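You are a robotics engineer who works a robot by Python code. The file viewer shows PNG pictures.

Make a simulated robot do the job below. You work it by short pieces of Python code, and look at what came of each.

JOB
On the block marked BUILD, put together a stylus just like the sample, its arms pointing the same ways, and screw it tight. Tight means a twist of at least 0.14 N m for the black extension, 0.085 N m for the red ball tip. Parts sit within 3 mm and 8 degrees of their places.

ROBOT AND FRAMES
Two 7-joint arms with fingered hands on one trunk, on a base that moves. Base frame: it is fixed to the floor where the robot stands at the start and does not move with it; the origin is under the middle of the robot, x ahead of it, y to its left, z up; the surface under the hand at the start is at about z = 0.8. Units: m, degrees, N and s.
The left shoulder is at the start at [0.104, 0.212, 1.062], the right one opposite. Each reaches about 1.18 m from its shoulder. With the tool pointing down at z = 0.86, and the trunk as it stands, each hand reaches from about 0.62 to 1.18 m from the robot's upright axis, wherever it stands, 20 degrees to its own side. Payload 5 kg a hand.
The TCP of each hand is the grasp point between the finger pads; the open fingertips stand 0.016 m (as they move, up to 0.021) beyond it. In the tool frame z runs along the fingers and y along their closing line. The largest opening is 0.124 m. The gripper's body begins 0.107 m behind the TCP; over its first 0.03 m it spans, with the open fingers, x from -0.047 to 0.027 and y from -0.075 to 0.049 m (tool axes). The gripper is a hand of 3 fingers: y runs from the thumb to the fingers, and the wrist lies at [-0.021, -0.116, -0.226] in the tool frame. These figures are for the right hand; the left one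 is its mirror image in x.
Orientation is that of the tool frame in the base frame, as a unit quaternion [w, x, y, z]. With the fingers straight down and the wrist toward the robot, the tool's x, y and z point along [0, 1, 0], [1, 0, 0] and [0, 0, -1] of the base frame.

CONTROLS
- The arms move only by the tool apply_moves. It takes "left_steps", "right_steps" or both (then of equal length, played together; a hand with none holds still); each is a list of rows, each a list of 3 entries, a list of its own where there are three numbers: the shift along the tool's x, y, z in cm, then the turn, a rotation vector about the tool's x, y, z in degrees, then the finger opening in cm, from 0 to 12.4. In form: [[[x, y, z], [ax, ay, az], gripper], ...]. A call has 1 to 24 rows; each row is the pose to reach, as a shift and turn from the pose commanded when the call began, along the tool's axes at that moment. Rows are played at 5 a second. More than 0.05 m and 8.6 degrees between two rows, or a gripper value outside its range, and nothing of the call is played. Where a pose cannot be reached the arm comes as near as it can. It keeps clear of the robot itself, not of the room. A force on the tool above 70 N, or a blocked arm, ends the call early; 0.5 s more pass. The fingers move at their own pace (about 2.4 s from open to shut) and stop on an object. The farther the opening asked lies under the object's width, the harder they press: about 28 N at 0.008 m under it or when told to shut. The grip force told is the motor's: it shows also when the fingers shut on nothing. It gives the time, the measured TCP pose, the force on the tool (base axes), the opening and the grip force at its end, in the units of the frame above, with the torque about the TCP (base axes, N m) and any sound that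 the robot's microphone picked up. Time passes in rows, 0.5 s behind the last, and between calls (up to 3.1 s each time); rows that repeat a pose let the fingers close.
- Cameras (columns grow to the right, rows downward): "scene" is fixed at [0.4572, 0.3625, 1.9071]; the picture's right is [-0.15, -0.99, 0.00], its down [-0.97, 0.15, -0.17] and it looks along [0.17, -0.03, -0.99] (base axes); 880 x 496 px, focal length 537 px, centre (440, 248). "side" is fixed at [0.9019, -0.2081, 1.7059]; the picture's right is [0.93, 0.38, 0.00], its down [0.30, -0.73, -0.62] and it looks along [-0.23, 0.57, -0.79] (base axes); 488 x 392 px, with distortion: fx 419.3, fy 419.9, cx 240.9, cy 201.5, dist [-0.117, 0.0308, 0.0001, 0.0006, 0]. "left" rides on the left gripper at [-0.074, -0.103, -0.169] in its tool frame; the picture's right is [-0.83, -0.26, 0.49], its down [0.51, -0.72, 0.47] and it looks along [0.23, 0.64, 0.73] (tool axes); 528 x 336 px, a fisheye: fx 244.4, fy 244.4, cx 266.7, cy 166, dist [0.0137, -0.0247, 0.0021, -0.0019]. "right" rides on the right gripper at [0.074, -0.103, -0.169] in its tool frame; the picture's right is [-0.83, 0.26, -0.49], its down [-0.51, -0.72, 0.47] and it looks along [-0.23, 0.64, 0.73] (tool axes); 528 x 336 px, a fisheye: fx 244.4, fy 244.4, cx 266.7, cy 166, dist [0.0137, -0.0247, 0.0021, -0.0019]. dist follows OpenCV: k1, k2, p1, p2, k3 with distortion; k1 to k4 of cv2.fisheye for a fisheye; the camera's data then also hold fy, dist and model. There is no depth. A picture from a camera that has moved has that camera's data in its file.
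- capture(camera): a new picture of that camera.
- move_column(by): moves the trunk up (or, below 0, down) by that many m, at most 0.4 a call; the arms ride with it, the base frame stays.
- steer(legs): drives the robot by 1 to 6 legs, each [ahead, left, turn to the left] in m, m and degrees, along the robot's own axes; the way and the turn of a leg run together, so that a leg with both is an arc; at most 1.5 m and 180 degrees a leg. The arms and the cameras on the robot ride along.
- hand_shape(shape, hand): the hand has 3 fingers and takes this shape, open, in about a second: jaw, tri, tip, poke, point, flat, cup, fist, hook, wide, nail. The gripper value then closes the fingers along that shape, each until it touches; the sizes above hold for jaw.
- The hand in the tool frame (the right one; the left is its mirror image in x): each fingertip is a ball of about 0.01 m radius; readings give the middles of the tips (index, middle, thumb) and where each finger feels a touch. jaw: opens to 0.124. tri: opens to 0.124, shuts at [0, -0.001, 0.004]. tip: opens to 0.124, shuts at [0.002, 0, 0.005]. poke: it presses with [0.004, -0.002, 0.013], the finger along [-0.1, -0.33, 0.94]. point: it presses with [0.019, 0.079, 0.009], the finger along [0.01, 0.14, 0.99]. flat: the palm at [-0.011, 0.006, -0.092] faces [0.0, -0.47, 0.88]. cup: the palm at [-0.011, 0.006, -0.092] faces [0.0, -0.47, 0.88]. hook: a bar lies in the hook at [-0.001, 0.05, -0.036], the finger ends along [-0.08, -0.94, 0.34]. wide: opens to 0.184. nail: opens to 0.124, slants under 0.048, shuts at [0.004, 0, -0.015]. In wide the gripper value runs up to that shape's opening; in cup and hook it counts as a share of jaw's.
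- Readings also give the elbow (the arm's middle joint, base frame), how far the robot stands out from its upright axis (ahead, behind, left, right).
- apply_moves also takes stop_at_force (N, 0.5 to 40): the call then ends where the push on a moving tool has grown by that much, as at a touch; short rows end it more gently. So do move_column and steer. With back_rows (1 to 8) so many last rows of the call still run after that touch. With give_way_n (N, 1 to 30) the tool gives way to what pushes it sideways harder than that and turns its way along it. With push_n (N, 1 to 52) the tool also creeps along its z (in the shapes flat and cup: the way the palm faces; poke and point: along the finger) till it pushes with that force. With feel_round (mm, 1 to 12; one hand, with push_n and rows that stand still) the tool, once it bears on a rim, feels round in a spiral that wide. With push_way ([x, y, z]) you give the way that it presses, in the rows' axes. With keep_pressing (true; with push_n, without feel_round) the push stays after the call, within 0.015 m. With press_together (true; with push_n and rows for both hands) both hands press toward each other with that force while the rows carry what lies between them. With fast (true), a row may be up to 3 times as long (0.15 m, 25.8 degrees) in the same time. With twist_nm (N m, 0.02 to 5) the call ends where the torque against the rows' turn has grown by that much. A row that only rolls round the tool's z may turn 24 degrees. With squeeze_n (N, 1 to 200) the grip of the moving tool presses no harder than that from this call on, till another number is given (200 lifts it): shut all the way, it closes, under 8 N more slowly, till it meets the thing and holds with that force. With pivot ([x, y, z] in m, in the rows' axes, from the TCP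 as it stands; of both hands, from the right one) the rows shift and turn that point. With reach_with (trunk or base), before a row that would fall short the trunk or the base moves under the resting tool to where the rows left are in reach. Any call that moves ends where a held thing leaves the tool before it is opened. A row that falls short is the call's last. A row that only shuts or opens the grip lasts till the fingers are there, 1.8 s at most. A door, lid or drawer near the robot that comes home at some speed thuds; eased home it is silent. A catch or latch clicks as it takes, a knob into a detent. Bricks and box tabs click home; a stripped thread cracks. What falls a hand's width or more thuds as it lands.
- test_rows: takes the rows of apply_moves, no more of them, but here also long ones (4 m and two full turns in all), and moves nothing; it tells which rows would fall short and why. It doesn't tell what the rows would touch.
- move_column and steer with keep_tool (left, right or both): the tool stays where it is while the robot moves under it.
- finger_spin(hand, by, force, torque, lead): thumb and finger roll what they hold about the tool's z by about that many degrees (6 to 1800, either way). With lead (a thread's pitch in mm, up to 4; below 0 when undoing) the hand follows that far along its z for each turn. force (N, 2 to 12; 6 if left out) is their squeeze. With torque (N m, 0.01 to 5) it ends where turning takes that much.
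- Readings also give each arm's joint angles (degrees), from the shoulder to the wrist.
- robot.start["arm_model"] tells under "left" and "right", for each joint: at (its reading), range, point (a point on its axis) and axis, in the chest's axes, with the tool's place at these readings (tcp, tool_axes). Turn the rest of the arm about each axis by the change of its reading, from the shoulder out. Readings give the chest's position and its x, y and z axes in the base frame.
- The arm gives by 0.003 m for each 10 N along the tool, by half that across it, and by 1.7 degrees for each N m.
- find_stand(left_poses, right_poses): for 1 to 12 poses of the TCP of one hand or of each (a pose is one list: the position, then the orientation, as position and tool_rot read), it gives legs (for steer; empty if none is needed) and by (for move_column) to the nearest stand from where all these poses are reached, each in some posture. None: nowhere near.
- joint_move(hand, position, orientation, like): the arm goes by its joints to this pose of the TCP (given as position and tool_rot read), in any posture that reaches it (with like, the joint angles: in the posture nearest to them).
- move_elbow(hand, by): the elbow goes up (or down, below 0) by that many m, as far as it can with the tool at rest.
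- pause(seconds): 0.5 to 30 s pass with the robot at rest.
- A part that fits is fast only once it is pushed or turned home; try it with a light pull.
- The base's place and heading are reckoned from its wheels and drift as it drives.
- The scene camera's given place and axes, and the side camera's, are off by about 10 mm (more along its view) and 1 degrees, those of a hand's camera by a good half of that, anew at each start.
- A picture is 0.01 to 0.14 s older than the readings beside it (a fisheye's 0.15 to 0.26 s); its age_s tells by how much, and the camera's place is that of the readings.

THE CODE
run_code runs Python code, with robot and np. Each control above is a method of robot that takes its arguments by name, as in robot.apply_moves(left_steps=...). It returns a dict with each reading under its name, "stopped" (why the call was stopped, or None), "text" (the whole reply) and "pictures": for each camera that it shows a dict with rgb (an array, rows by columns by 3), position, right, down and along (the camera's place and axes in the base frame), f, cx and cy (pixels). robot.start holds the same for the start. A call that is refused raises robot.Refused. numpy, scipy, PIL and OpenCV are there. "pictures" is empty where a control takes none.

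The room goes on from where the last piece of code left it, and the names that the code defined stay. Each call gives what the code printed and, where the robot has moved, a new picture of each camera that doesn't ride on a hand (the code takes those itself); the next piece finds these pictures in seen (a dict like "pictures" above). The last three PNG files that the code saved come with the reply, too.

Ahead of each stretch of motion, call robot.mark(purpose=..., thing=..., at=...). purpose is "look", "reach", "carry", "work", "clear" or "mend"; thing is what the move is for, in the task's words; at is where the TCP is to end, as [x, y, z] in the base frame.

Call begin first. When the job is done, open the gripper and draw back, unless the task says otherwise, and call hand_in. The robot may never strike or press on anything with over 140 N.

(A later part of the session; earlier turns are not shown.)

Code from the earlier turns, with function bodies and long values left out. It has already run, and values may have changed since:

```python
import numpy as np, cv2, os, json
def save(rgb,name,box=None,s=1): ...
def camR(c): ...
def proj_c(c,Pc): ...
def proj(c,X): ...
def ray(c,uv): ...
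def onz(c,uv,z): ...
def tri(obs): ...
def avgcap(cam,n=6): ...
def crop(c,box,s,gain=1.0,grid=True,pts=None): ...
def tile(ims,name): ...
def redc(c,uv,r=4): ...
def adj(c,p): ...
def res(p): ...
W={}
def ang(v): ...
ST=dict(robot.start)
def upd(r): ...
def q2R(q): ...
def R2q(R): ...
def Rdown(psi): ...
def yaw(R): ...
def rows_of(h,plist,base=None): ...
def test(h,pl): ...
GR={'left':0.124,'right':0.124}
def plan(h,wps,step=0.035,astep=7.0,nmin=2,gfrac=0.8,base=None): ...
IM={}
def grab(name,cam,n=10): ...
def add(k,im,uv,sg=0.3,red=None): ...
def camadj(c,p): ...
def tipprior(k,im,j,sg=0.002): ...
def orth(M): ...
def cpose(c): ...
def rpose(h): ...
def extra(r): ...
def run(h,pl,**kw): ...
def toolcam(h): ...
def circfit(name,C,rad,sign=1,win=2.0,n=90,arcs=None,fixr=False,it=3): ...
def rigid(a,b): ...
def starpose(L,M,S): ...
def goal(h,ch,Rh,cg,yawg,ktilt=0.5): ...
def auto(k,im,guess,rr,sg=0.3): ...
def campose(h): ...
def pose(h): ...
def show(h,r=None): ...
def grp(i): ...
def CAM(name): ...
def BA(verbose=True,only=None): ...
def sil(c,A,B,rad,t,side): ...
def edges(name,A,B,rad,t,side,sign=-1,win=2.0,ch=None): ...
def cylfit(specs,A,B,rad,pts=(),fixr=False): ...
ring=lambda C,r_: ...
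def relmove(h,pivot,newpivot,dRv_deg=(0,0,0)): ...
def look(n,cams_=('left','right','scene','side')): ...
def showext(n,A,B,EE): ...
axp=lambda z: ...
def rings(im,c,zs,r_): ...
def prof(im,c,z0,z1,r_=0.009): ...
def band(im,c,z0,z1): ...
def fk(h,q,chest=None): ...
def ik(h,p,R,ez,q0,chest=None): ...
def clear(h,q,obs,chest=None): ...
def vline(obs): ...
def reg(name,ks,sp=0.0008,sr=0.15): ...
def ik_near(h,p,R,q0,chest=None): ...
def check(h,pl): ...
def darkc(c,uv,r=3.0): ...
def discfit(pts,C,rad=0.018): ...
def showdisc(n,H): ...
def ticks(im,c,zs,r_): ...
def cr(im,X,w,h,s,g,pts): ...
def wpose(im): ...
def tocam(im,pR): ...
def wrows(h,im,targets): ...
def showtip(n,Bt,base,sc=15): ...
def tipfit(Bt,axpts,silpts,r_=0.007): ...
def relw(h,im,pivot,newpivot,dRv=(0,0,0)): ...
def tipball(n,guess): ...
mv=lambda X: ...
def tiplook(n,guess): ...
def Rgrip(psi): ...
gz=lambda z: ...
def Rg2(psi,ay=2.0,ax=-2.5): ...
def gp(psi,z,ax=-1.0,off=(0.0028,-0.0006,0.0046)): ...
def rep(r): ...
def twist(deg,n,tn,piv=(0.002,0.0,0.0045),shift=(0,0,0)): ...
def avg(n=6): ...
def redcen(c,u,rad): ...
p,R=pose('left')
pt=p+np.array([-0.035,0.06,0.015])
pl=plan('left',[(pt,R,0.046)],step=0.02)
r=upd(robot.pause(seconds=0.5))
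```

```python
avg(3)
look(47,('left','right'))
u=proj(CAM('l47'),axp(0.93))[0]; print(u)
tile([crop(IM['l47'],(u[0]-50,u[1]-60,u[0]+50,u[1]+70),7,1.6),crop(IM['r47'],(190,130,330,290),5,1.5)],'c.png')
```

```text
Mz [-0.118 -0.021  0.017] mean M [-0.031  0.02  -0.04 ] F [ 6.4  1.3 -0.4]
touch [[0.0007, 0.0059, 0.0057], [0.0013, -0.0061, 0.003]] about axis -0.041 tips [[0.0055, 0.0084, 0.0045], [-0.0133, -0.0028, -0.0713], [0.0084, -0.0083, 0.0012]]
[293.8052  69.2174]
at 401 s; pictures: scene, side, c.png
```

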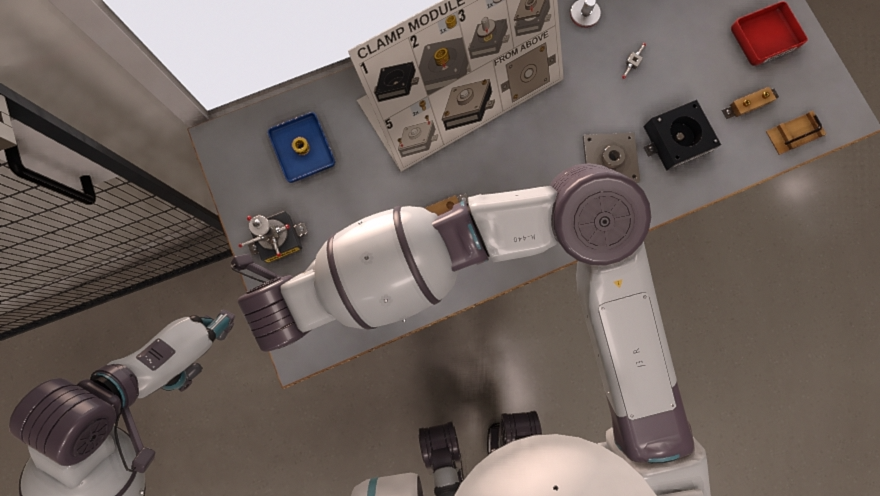

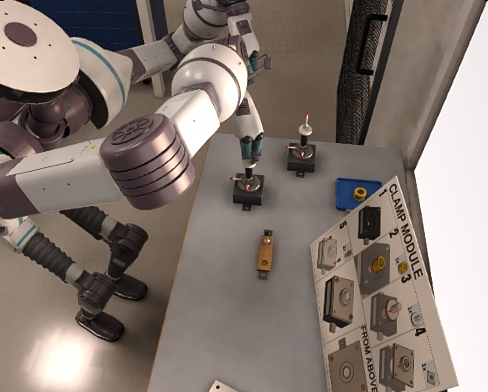

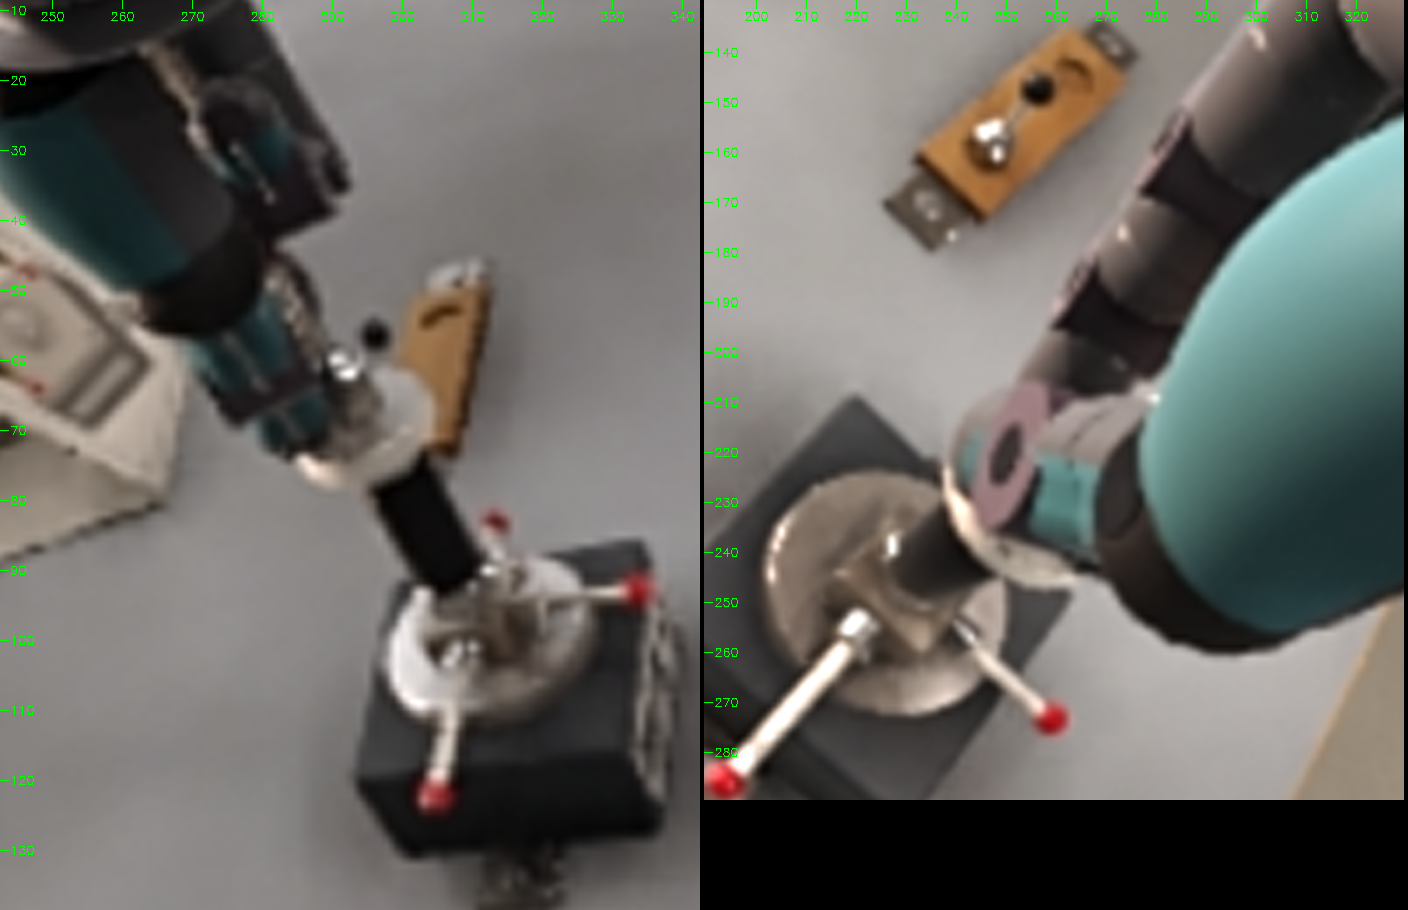

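```python
print({k:v for k,v in ST.items() if not k.startswith(('left_','right_','chest'))})
print([k for k in ST if k.startswith('right')])
print(ST['right_touch'],ST['right_fingertips'],ST['right_ft_force'],ST['right_moment'])
p,R=pose('right'); print(p,yaw(R),[(R.T@(axp(z)-p)).round(4) for z in (0.9435,0.9845)])
```

```text
,
        [ 85,  73,  63],
        [ 86,  74,  64]],

       [[127, 115, 106],
        [128, 115, 106],
        [129, 116, 107],
        ...,
        [ 86,  73,  64],
        [ 85,  72,  62],
        [ 86,  73,  63]],

       ...,

       [[ 98,  84,  75],
        [ 97,  84,  74],
        [ 96,  83,  73],
        ...,
        [205, 187, 177],
        [204, 186, 177],
        [202, 184, 175]],

       [[100,  85,  76],
        [ 98,  84,  74],
        [ 98,  85,  75],
        ...,
        [204, 186, 176],
        [204, 185, 176],
        [203, 185, 176]],

       [[101,  87,  77],
        [100,  86,  76],
        [ 99,  86,  75],
        ...,
        [205, 186, 177],
        [205, 186, 177],
        [203, 185, 176]]], shape=(496, 880, 3), dtype=uint8)}, 'right': {'position': array([0.5755, 0.1763, 1.2653]), 'right': array([ 0.261 , -0.8306,  0.4919]), 'down': array([-0.7216, -0.5063, -0.4721]), 'along': array([ 0.6411, -0.2318, -0.7316]), 'f': 244.4, 'cx': 266.7, 'cy': 166.0, 'fy': 244.4, 'dist': array([ 0.0137, -0.0247,  0.0021, -0.0019]), 'model': 'fisheye', 'age_s': 0.254, 'rgb': array([[[0, 0, 0],
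        [1, 1, 1],
        [0, 0, 0],
        ...,
        [1, 0, 0],
        [0, 0, 1],
        [0, 0, 2]],

       [[0, 1, 0],
        [0, 0, 0],
        [0, 0, 0],
        ...,
        [0, 1, 1],
        [0, 0, 1],
        [0, 0, 2]],

       [[0, 0, 0],
        [0, 1, 0],
        [0, 0, 0],
        ...,
        [0, 1, 0],
        [0, 0, 0],
        [0, 0, 1]],

       ...,

       [[1, 0, 0],
        [0, 0, 0],
        [0, 0, 0],
        ...,
        [0, 0, 0],
        [0, 0, 0],
        [1, 0, 1]],

       [[1, 0, 1],
        [0, 0, 0],
        [0, 0, 0],
        ...,
        [1, 2, 1],
        [0, 0, 0],
        [1, 1, 1]],

       [[0, 0, 0],
        [0, 0, 0],
        [0, 0, 0],
        ...,
        [0, 1, 0],
        [1, 1, 0],
        [0, 1, 0]]], shape=(336, 528, 3), dtype=uint8)}, 'left': {'position': array([0.4534, 0.5769, 1.2464]), 'right': array([-0.2621, -0.8311, -0.4905]), 'down': array([-0.7216,  0.5062, -0.4722]), 'along': array([ 0.6407,  0.2302, -0.7324]), 'f': 244.4, 'cx': 266.7, 'cy': 166.0, 'fy': 244.4, 'dist': array([ 0.0137, -0.0247,  0.0021, -0.0019]), 'model': 'fisheye', 'age_s': 0.198, 'rgb': array([[[0, 0, 0],
        [0, 0, 0],
        [1, 0, 0],
        ...,
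        [0, 1, 0],
        [0, 0, 0],
        [0, 0, 0]],

       [[0, 0, 0],
        [0, 0, 0],
        [1, 1, 1],
        ...,
        [0, 0, 0],
        [0, 1, 0],
        [0, 1, 1]],

       [[1, 1, 1],
        [1, 0, 0],
        [1, 1, 1],
        ...,
        [0, 0, 0],
        [0, 0, 0],
        [0, 1, 1]],

       ...,

       [[0, 0, 1],
        [0, 0, 0],
        [0, 0, 0],
        ...,
        [1, 1, 0],
        [0, 0, 0],
        [0, 0, 0]],

       [[0, 1, 1],
        [0, 0, 0],
        [0, 0, 0],
        ...,
        [0, 0, 0],
        [1, 1, 0],
        [0, 1, 1]],

       [[0, 0, 0],
        [0, 0, 0],
        [0, 0, 1],
        ...,
        [0, 1, 0],
        [1, 1, 0],
        [0, 0, 0]]], shape=(336, 528, 3), dtype=uint8)}, 'side': {'position': array([ 0.9019, -0.2081,  1.7059]), 'right': array([0.9269, 0.3753, 0.    ]), 'down': array([ 0.2951, -0.7289, -0.6177]), 'along': array([-0.2318,  0.5726, -0.7864]), 'f': 419.3, 'cx': 240.9, 'cy': 201.5, 'fy': 419.9, 'dist': array([-0.117 ,  0.0308,  0.0001,  0.0006,  0.    ]), 'model': 'radial', 'age_s': 0.027, 'rgb': array([[[  0,   0,   0],
        [  0,   0,   0],
        [  0,   0,   0],
        ...,
        [  6,   0,   0],
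        [  1,   0,   0],
        [ 37,  33,  32]],

       [[ 41,  38,  37],
        [ 40,  37,  37],
        [ 39,  36,  36],
        ...,
        [ 55,  46,  42],
        [ 87,  80,  78],
        [252, 247, 245]],

       [[ 33,  30,  30],
        [ 35,  32,  31],
        [ 38,  35,  35],
        ...,
        [ 56,  47,  42],
        [174, 167, 164],
        [252, 246, 245]],

       ...,

       [[190, 176, 166],
        [190, 176, 165],
        [191, 177, 166],
        ...,
        [252, 245, 245],
        [251, 244, 244],
        [252, 246, 245]],

       [[190, 175, 166],
        [190, 175, 165],
        [190, 176, 165],
        ...,
        [251, 244, 244],
        [252, 246, 245],
        [252, 246, 244]],

       [[188, 175, 166],
        [189, 175, 165],
        [191, 177, 166],
        ...,
        [253, 246, 245],
        [252, 245, 245],
        [254, 247, 247]]], shape=(392, 488, 3), dtype=uint8)}}, 'arm_model': {'left': {'at': [38.23, 77.9, 43.94, 104.84, 82.31, -99.33, 6.39], 'range': [[-66.0, 170.0], [-23.0, 147.0], [-147.0, 147.0], [2.0, 144.0], [-164.0, 164.0], [-115.0, 115.0], [-172.0, 172.0]], 'point': [[0.02, 0.128, 0.0], [0.02, 0.2117, 0.0], [0.0386, 0.3521, -0.0236], [0.0873, 0.6847, -0.0436], [0.1083, 0.7045, 0.0993], [0.1407, 0.6715, 0.396], [0.1937, 0.6715, 0.3812]], 'axis': [[0.0, -1.0, 0.0], [0.7856, 0.0, 0.6188], [-0.1297, -0.9778, 0.1647], [0.9808, -0.1509, -0.1237], [-0.1077, 0.1099, -0.9881], [-0.03, -0.9938, -0.1072], [-0.9631, 0.0, 0.2691]], 'slides': [False, False, False, False, False, False, False], 'tcp': [0.3696, 0.6501, 0.2871], 'tool_axes': [[0.0, 1.0, 0.0], [0.7945, 0.0, 0.6072], [0.6072, 0.0, -0.7945]]}, 'right': {'at': [131.41, 15.27, -61.04, 107.41, 62.58, -115.17, 77.67], 'range': [[-66.0, 170.0], [-23.0, 147.0], [-147.0, 147.0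], [2.0, 144.0], [-164.0, 164.0], [-115.0, 115.0], [-172.0, 172.0]], 'point': [[0.02, -0.1279, 0.0], [0.02, -0.2117, 0.0], [0.1238, -0.2495, 0.0916], [0.3608, -0.3074, 0.3238], [0.3335, -0.1824, 0.3937], [0.2263, 0.0831, 0.4841], [0.2792, 0.0831, 0.4693]], 'axis': [[0.0, -1.0, 0.0], [0.6615, 0.0, -0.75], [0.7235, -0.2633, 0.6381], [-0.6744, -0.4671, 0.5719], [-0.3573, 0.8842, 0.3009], [0.2631, -0.2139, 0.9408], [0.9631, -0.0001, -0.2693]], 'slides': [False, False, False, False, False, False, False], 'tcp': [0.4552, 0.1045, 0.3752], 'tool_axes': [[0.0002, 1.0, 0.0002], [0.7947, -0.0003, 0.607], [0.607, 0.0001, -0.7947]]}}, "right joints allow a turn about the tool's z of": [30.0, -320.0], 'stopped in row 7 (right hand)': "the force on the tool changed by as much as was asked; the commanded pose now lies on the row's line, as far along as the tool got", 'stopped in row 13 (right hand)': "the force on the tool changed by as much as was asked; the commanded pose now lies on the row's line, as far along as the tool got", "left joints allow a turn about the tool's z of": [170.0, -60.0], 'stopped in row 5 (left hand)': "the force on the tool changed by as much as was asked; the commanded pose now lies on the row's line, as far along as the tool got", 'fingers rolled': 307.0, 'strokes': 11, 'stopped in row 11 (left hand)': "the force on the tool changed by as much as was asked; the commanded pose now lies on the row's line, as far along as the tool got", 'stopped in row 9 (right hand)': "the force on the tool changed by as much as was asked; the commanded pose now lies on the row's line, as far along as the tool got", 'stopped in row 4 (right hand)': "the force on the tool changed by as much as was asked; the commanded pose now lies on the row's line, as far along as the tool got",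 'stopped in row 5 (right hand)': "the force on the tool changed by as much as was asked; the commanded pose now lies on the row's line, as far along as the tool got", 'stopped in row 14 (right hand)': 'the torque grew by the amount asked; the commanded pose is now the measured one'}
['right_position', 'right_tool_rot', 'right_ft_force', 'right_moment', 'right_gripper_width', 'right_finger_force', 'right_shape', 'right_fingertips', 'right_joint angles', 'right_elbow', "right joints allow a turn about the tool's z of", 'right_touch', 'right_mean force']
[[-0.0002, 0.0042, 0.0046], None, [0.002, -0.0037, 0.001]] [[0.0055, 0.0084, 0.0045], [-0.0133, -0.0028, -0.0713], [0.0084, -0.0083, 0.0012]] [10.3, 3.8, -1.1] [-0.06, -0.04, -0.02]
[0.6216 0.4908 0.9467] -55.909664562178726 [array([-0.0035, -0.0007,  0.0031]), array([-0.002 ,  0.0011, -0.0379])]
at 401 s; pictures: none, as the robot has not moved
```

```python
print([k for k in ST if not k.startswith(('left_','right_','stopped in'))])
print({k:ST[k] for k in ST if any(s in k.lower() for s in ('sound','hear','micro','crack'))})
```

```text
['stopped', 'text', 'clock', 'trunk travel left (down, up)', 'robot x, y, heading', 'stands out', 'chest position', 'chest axes', 'pictures', 'arm_model', "right joints allow a turn about the tool's z of", "left joints allow a turn about the tool's z of", 'fingers rolled', 'strokes']
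{}
at 401 s; pictures: none, as the robot has not moved
```

```python
p0,R0=pose('right'); GR['right']=0.0
sh=R0@np.array([-0.0015,0,0])
pl=[(p0,R0,0.034),(p0+0.3*sh,R0,0.034),(p0+sh+[0,0,0.001],R0,0.034)]
GR['right']=0.034
b=(pl[-1][0],R0)
pe=np.array([0.60,0.33,1.06])
pl+=plan('right',[(p0+sh+[0,0,0.04],R0,0.04),(p0+sh+[0,0,0.085],R0,0.045),(np.array([0.612,0.44,1.058]),Rdown(-38),0.045),(pe,Rdown(0),0.045)],step=0.025,astep=7,base=b)
print(len(pl))
for p,R,g in pl: print(p.round(4),round(yaw(R),1),round(g,3))
rows=rows_of('right',pl,base=(p0,R0))
t=robot.test_rows(right_steps=rows); print(t['text'][:300])
if 'every row is in reach' in t['text'] and len(pl)<=24:
    robot.mark(purpose='clear', thing='red ball tip', at=pe.tolist())
    r=upd(robot.apply_moves(right_steps=rows)); GR['right']=0.045
    show('right'); extra(r)
```

```text
18
[0.6216 0.4908 0.9467] -55.9 0.034
[0.6212 0.4905 0.9467] -55.9 0.034
[0.6204 0.4899 0.9477] -55.9 0.034
[0.6204 0.4899 0.9522] -55.9 0.035
[0.6204 0.4899 0.9659] -55.9 0.037
[0.6204 0.4899 0.9875] -55.9 0.04
[0.6204 0.4899 1.0127] -55.9 0.043
[0.6204 0.4899 1.0325] -55.9 0.045
[0.6184 0.4788 1.0454] -51.9 0.045
[0.6146 0.4567 1.0549] -43.9 0.045
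[0.6115 0.4362 1.0582] -36.7 0.045
[0.6091 0.4182 1.0588] -30.3 0.045
[0.6068 0.4    1.0593] -24.0 0.045
[0.6047 0.3816 1.0596] -17.6 0.045
[0.6028 0.363  1.0598] -11.2 0.045
[0.6012 0.3452 1.06  ] -5.2 0.045
[0.6003 0.3338 1.06  ] -1.3 0.045
[0.6  0.33 1.06] -0.0 0.045
every row is in reach
right fingertips at the last pose, as now bent (base frame): [[0.605, 0.334, 1.057], [0.595, 0.316, 1.133], [0.589, 0.338, 1.061]]
right t 406.5 p [0.5972 0.3285 1.0614] read-cam [0.3 0.9 1.1] yaw 0.15 tilt [-0.02  0.03] F [-0.7, 0.7, 0.7] M [-0.04, 0.03, 0.02] w 0.0453 gf 0.0 stopped None
  tips [[0.0008, 0.0322, 0.0046], [-0.0128, -0.0045, -0.0559], [0.0003, -0.0328, 0.0029]] joints [156.0, 29.3, -84.9, 129.0, 85.0, -95.3, 99.2] elbow [0.5349, -0.1337, 1.2785]
at 407 s; pictures: scene, side
```

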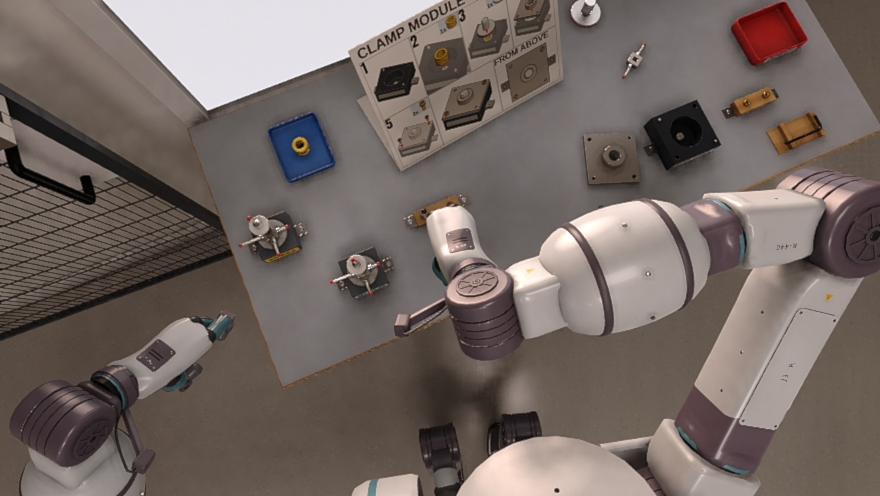

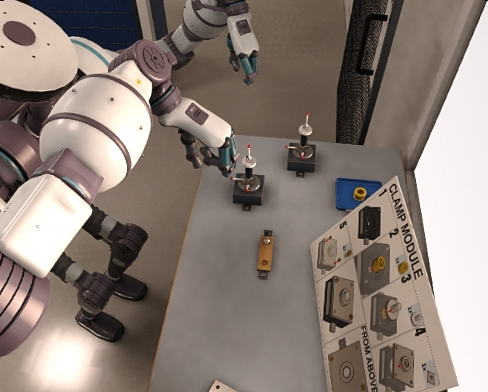

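```python
look(48)
for _ in range(2):
    reg('r48',['bL2','bM2','bS2','saM','saS','saT'],0.002,0.25); reg('l48',['bL2','bM2','bS2'],0.002,0.25)
def meas(name,X,cams):
    ob=[]
    for n in cams:
        c=CAM(n); u=proj(c,X)[0]
        if not(5<u[0]<IM[n]['rgb'].shape[1]-6 and 5<u[1]<IM[n]['rgb'].shape[0]-6): continue
        try: ob.append((c,redc(IM[n],u,4 if n[0] in 'lr' else 3)))
        except Exception as e: pass
    Y,e=tri(ob); print(name,Y.round(4),'vs',np.round(X,4),e); return Y
cams=['r48','l48','side48','scene48']
T=meas('build tip',axp(0.9845),cams); S=meas('sample tip',W['saT'],cams)
bl={k:meas(k,W[k],['r48','l48','scene48']) for k in ('bL2','bM2','bS2','saM','saS','saL')}
for k in 'LMS':
    a=bl['b%s2'%k]-axp(0.8566); s=bl['sa'+k]-np.r_[W['saT'][:2],0.8566]
    print(k,'heading',np.degrees(np.arctan2(a[1],a[0])).round(1),np.degrees(np.arctan2(s[1],s[0])).round(1),'len',np.hypot(*a[:2]).round(4),np.hypot(*s[:2]).round(4))
def around(n,X,w,h,s,g): 
    u=proj(CAM(n),X)[0]; return crop(IM[n],(u[0]-w,u[1]-h,u[0]+w,u[1]+h),s,g,grid=False)
sa=np.r_[W['saT'][:2],0.91]
tile([around('r48',axp(0.91),55,60,7,1.3),around('r48',sa,42,46,9,1.3)],'a.png')
tile([crop(IM['scene48'],(225,195,410,310),5,1.2),crop(IM['side48'],(220,100,330,215),5,1.1)],'b.png')
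```

```text
r48 reg world [ 1.1 -0.5  1.3] [ 0.24 -0.08 -0.19] res 1.4
l48 reg world [ 0.1  0.2 -0. ] [-0.03  0.05  0.22] res 1.2
r48 reg world [ 1.1 -0.5  1.3] [ 0.24 -0.08 -0.19] res 1.4
l48 reg world [ 0.1  0.2 -0. ] [-0.03  0.05  0.22] res 1.2
build tip [0.6188 0.4888 0.9837] vs [0.6185 0.4893 0.9845] [[-0.1, -0.6], [-0.0, 0.1], [-0.3, 0.1], [0.0, -0.1]]
sample tip [0.7178 0.6609 0.9848] vs [0.7179 0.661  0.9845] [[0.2, -0.1], [-0.2, 0.1], [-0.1, 0.1], [0.1, 0.2]]
bL2 [0.6034 0.5509 0.8566] vs [0.6029 0.5507 0.8566] [[-0.1, -0.1], [-0.2, 0.1], [0.2, 0.1]]
bM2 [0.5723 0.4779 0.8565] vs [0.5723 0.4773 0.8567] [[-0.1, 0.1], [0.0, -0.0], [-0.0, -0.1]]
bS2 [0.6268 0.4546 0.8568] vs [0.6272 0.4552 0.8566] [[0.0, -0.0], [-0.1, 0.0], [0.0, 0.1]]
saM [0.6712 0.6484 0.8567] vs [0.6719 0.6488 0.8566] [[-0.0, 0.2], [-0.3, 0.0], [0.1, 0.1]]
saS [0.7257 0.6258 0.8585] vs [0.7268 0.6272 0.8567] [[0.1, 0.1], [-0.5, 0.1], [0.3, 0.3]]
saL [0.6976 0.7181 0.8597] vs [0.7011 0.7225 0.8566] [[-0.0, 1.2], [-3.3, 0.8], [1.9, 1.0]]
L heading 103.8 109.5 len 0.0634 0.0606
M heading -166.1 -164.9 len 0.0476 0.0484
S heading -76.4 -77.5 len 0.0357 0.036
at 407 s; pictures: a.png, b.png
```

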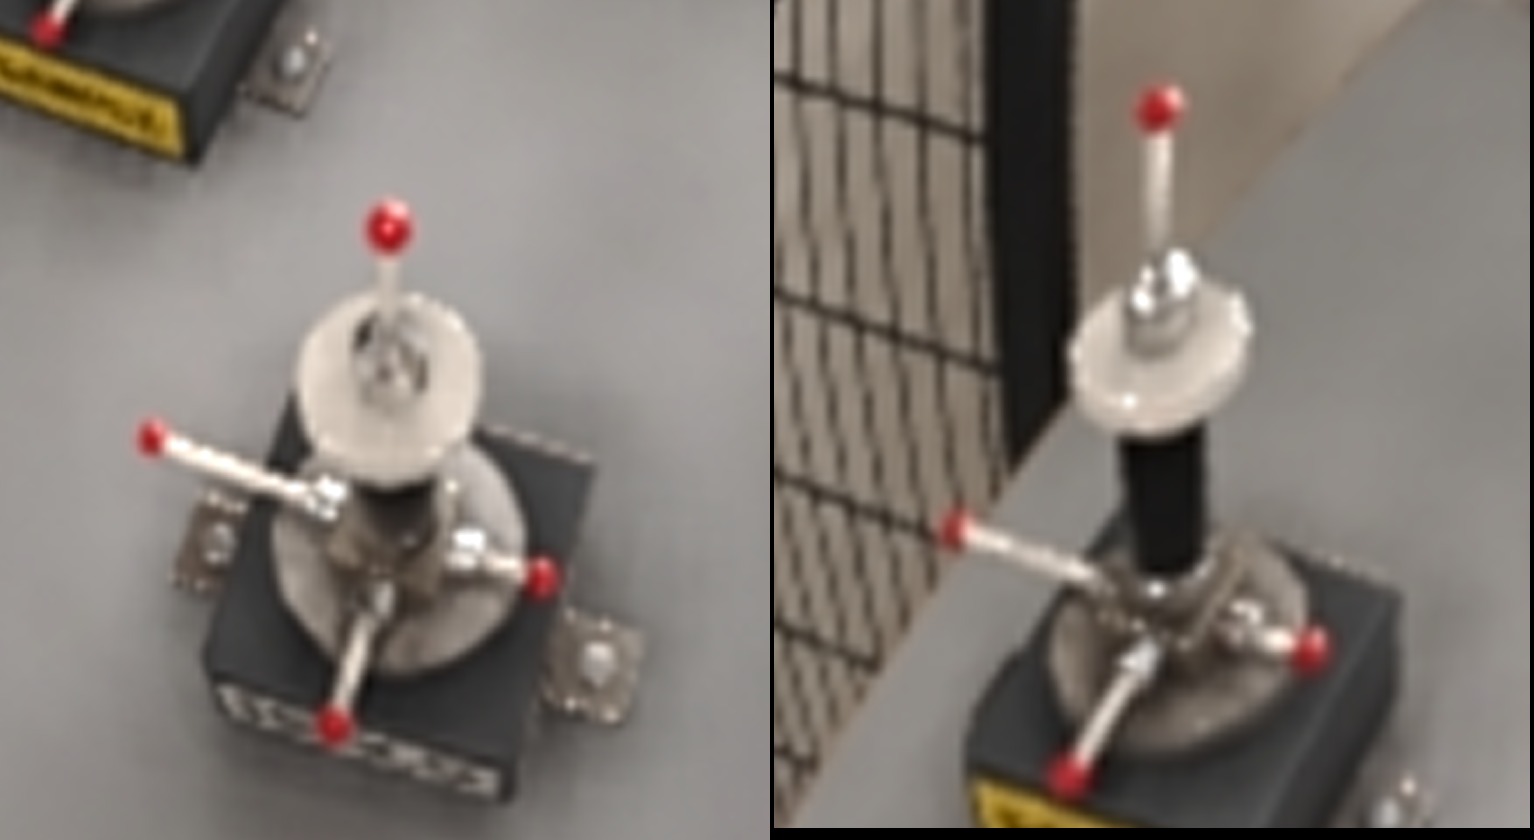

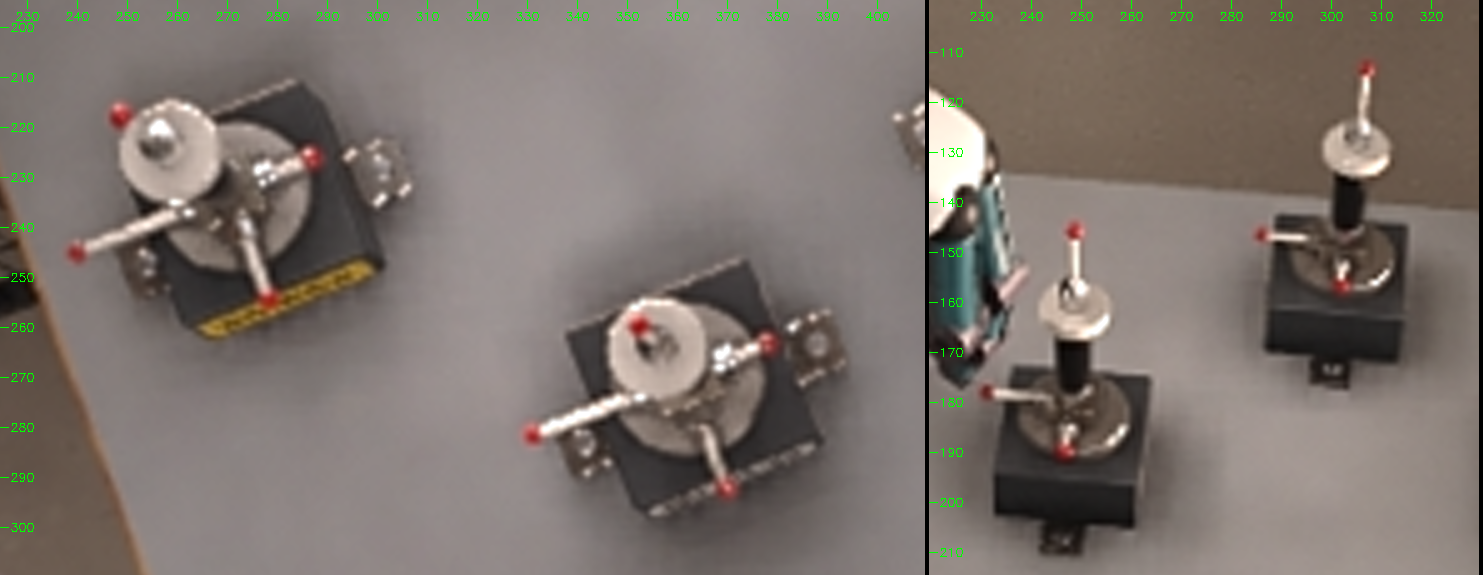

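```python
for k in sorted([k for k in IM if k[0] in 'lr' and k[1:].isdigit() and 10<=int(k[1:])<=30],key=lambda k:(int(k[1:]),k[0])):
    try:
        p,R=wpose(k)
    except Exception as e:
        print(k,e); continue
    d=R.T@(axp(p[2]-0.004)-p)
    if np.hypot(*d[:2])<0.03: print(k,p.round(4),round(yaw(R),1),'axis in tool mm',(d*1000).round(1))
```

```text
l12 [0.617  0.4906 0.9212] -20.2 axis in tool mm [-0.8  1.8  4. ]
l13 [0.619  0.4907 0.917 ] -20.2 axis in tool mm [-1.5 -0.   4. ]
l14 [0.6192 0.4914 0.9135] -20.2 axis in tool mm [-2.2 -0.   4. ]
l15 [0.6192 0.4899 0.9157] -0.1 axis in tool mm [-0.6 -0.9  4. ]
l21 [0.6232 0.4912 0.9396] -42.0 axis in tool mm [-4.6 -2.2  4. ]
l22 [0.6214 0.4902 0.9374] -42.0 axis in tool mm [-2.6 -1.6  4. ]
l23 [0.6202 0.4899 0.9239] -41.9 axis in tool mm [-1.6 -0.9  4. ]
l24 [0.6203 0.4894 0.921 ] -42.0 axis in tool mm [-1.3 -1.3  4. ]
r29 [0.6202 0.4889 0.9684] 59.9 axis in tool mm [ 1.5 -0.6  4.1]
r30 [0.619  0.4915 0.963 ] 59.9 axis in tool mm [-0.8 -2.2  4. ]
at 407 s; pictures: none, as the robot has not moved
```

Request:
hand_in()

```text
Handed in.
```

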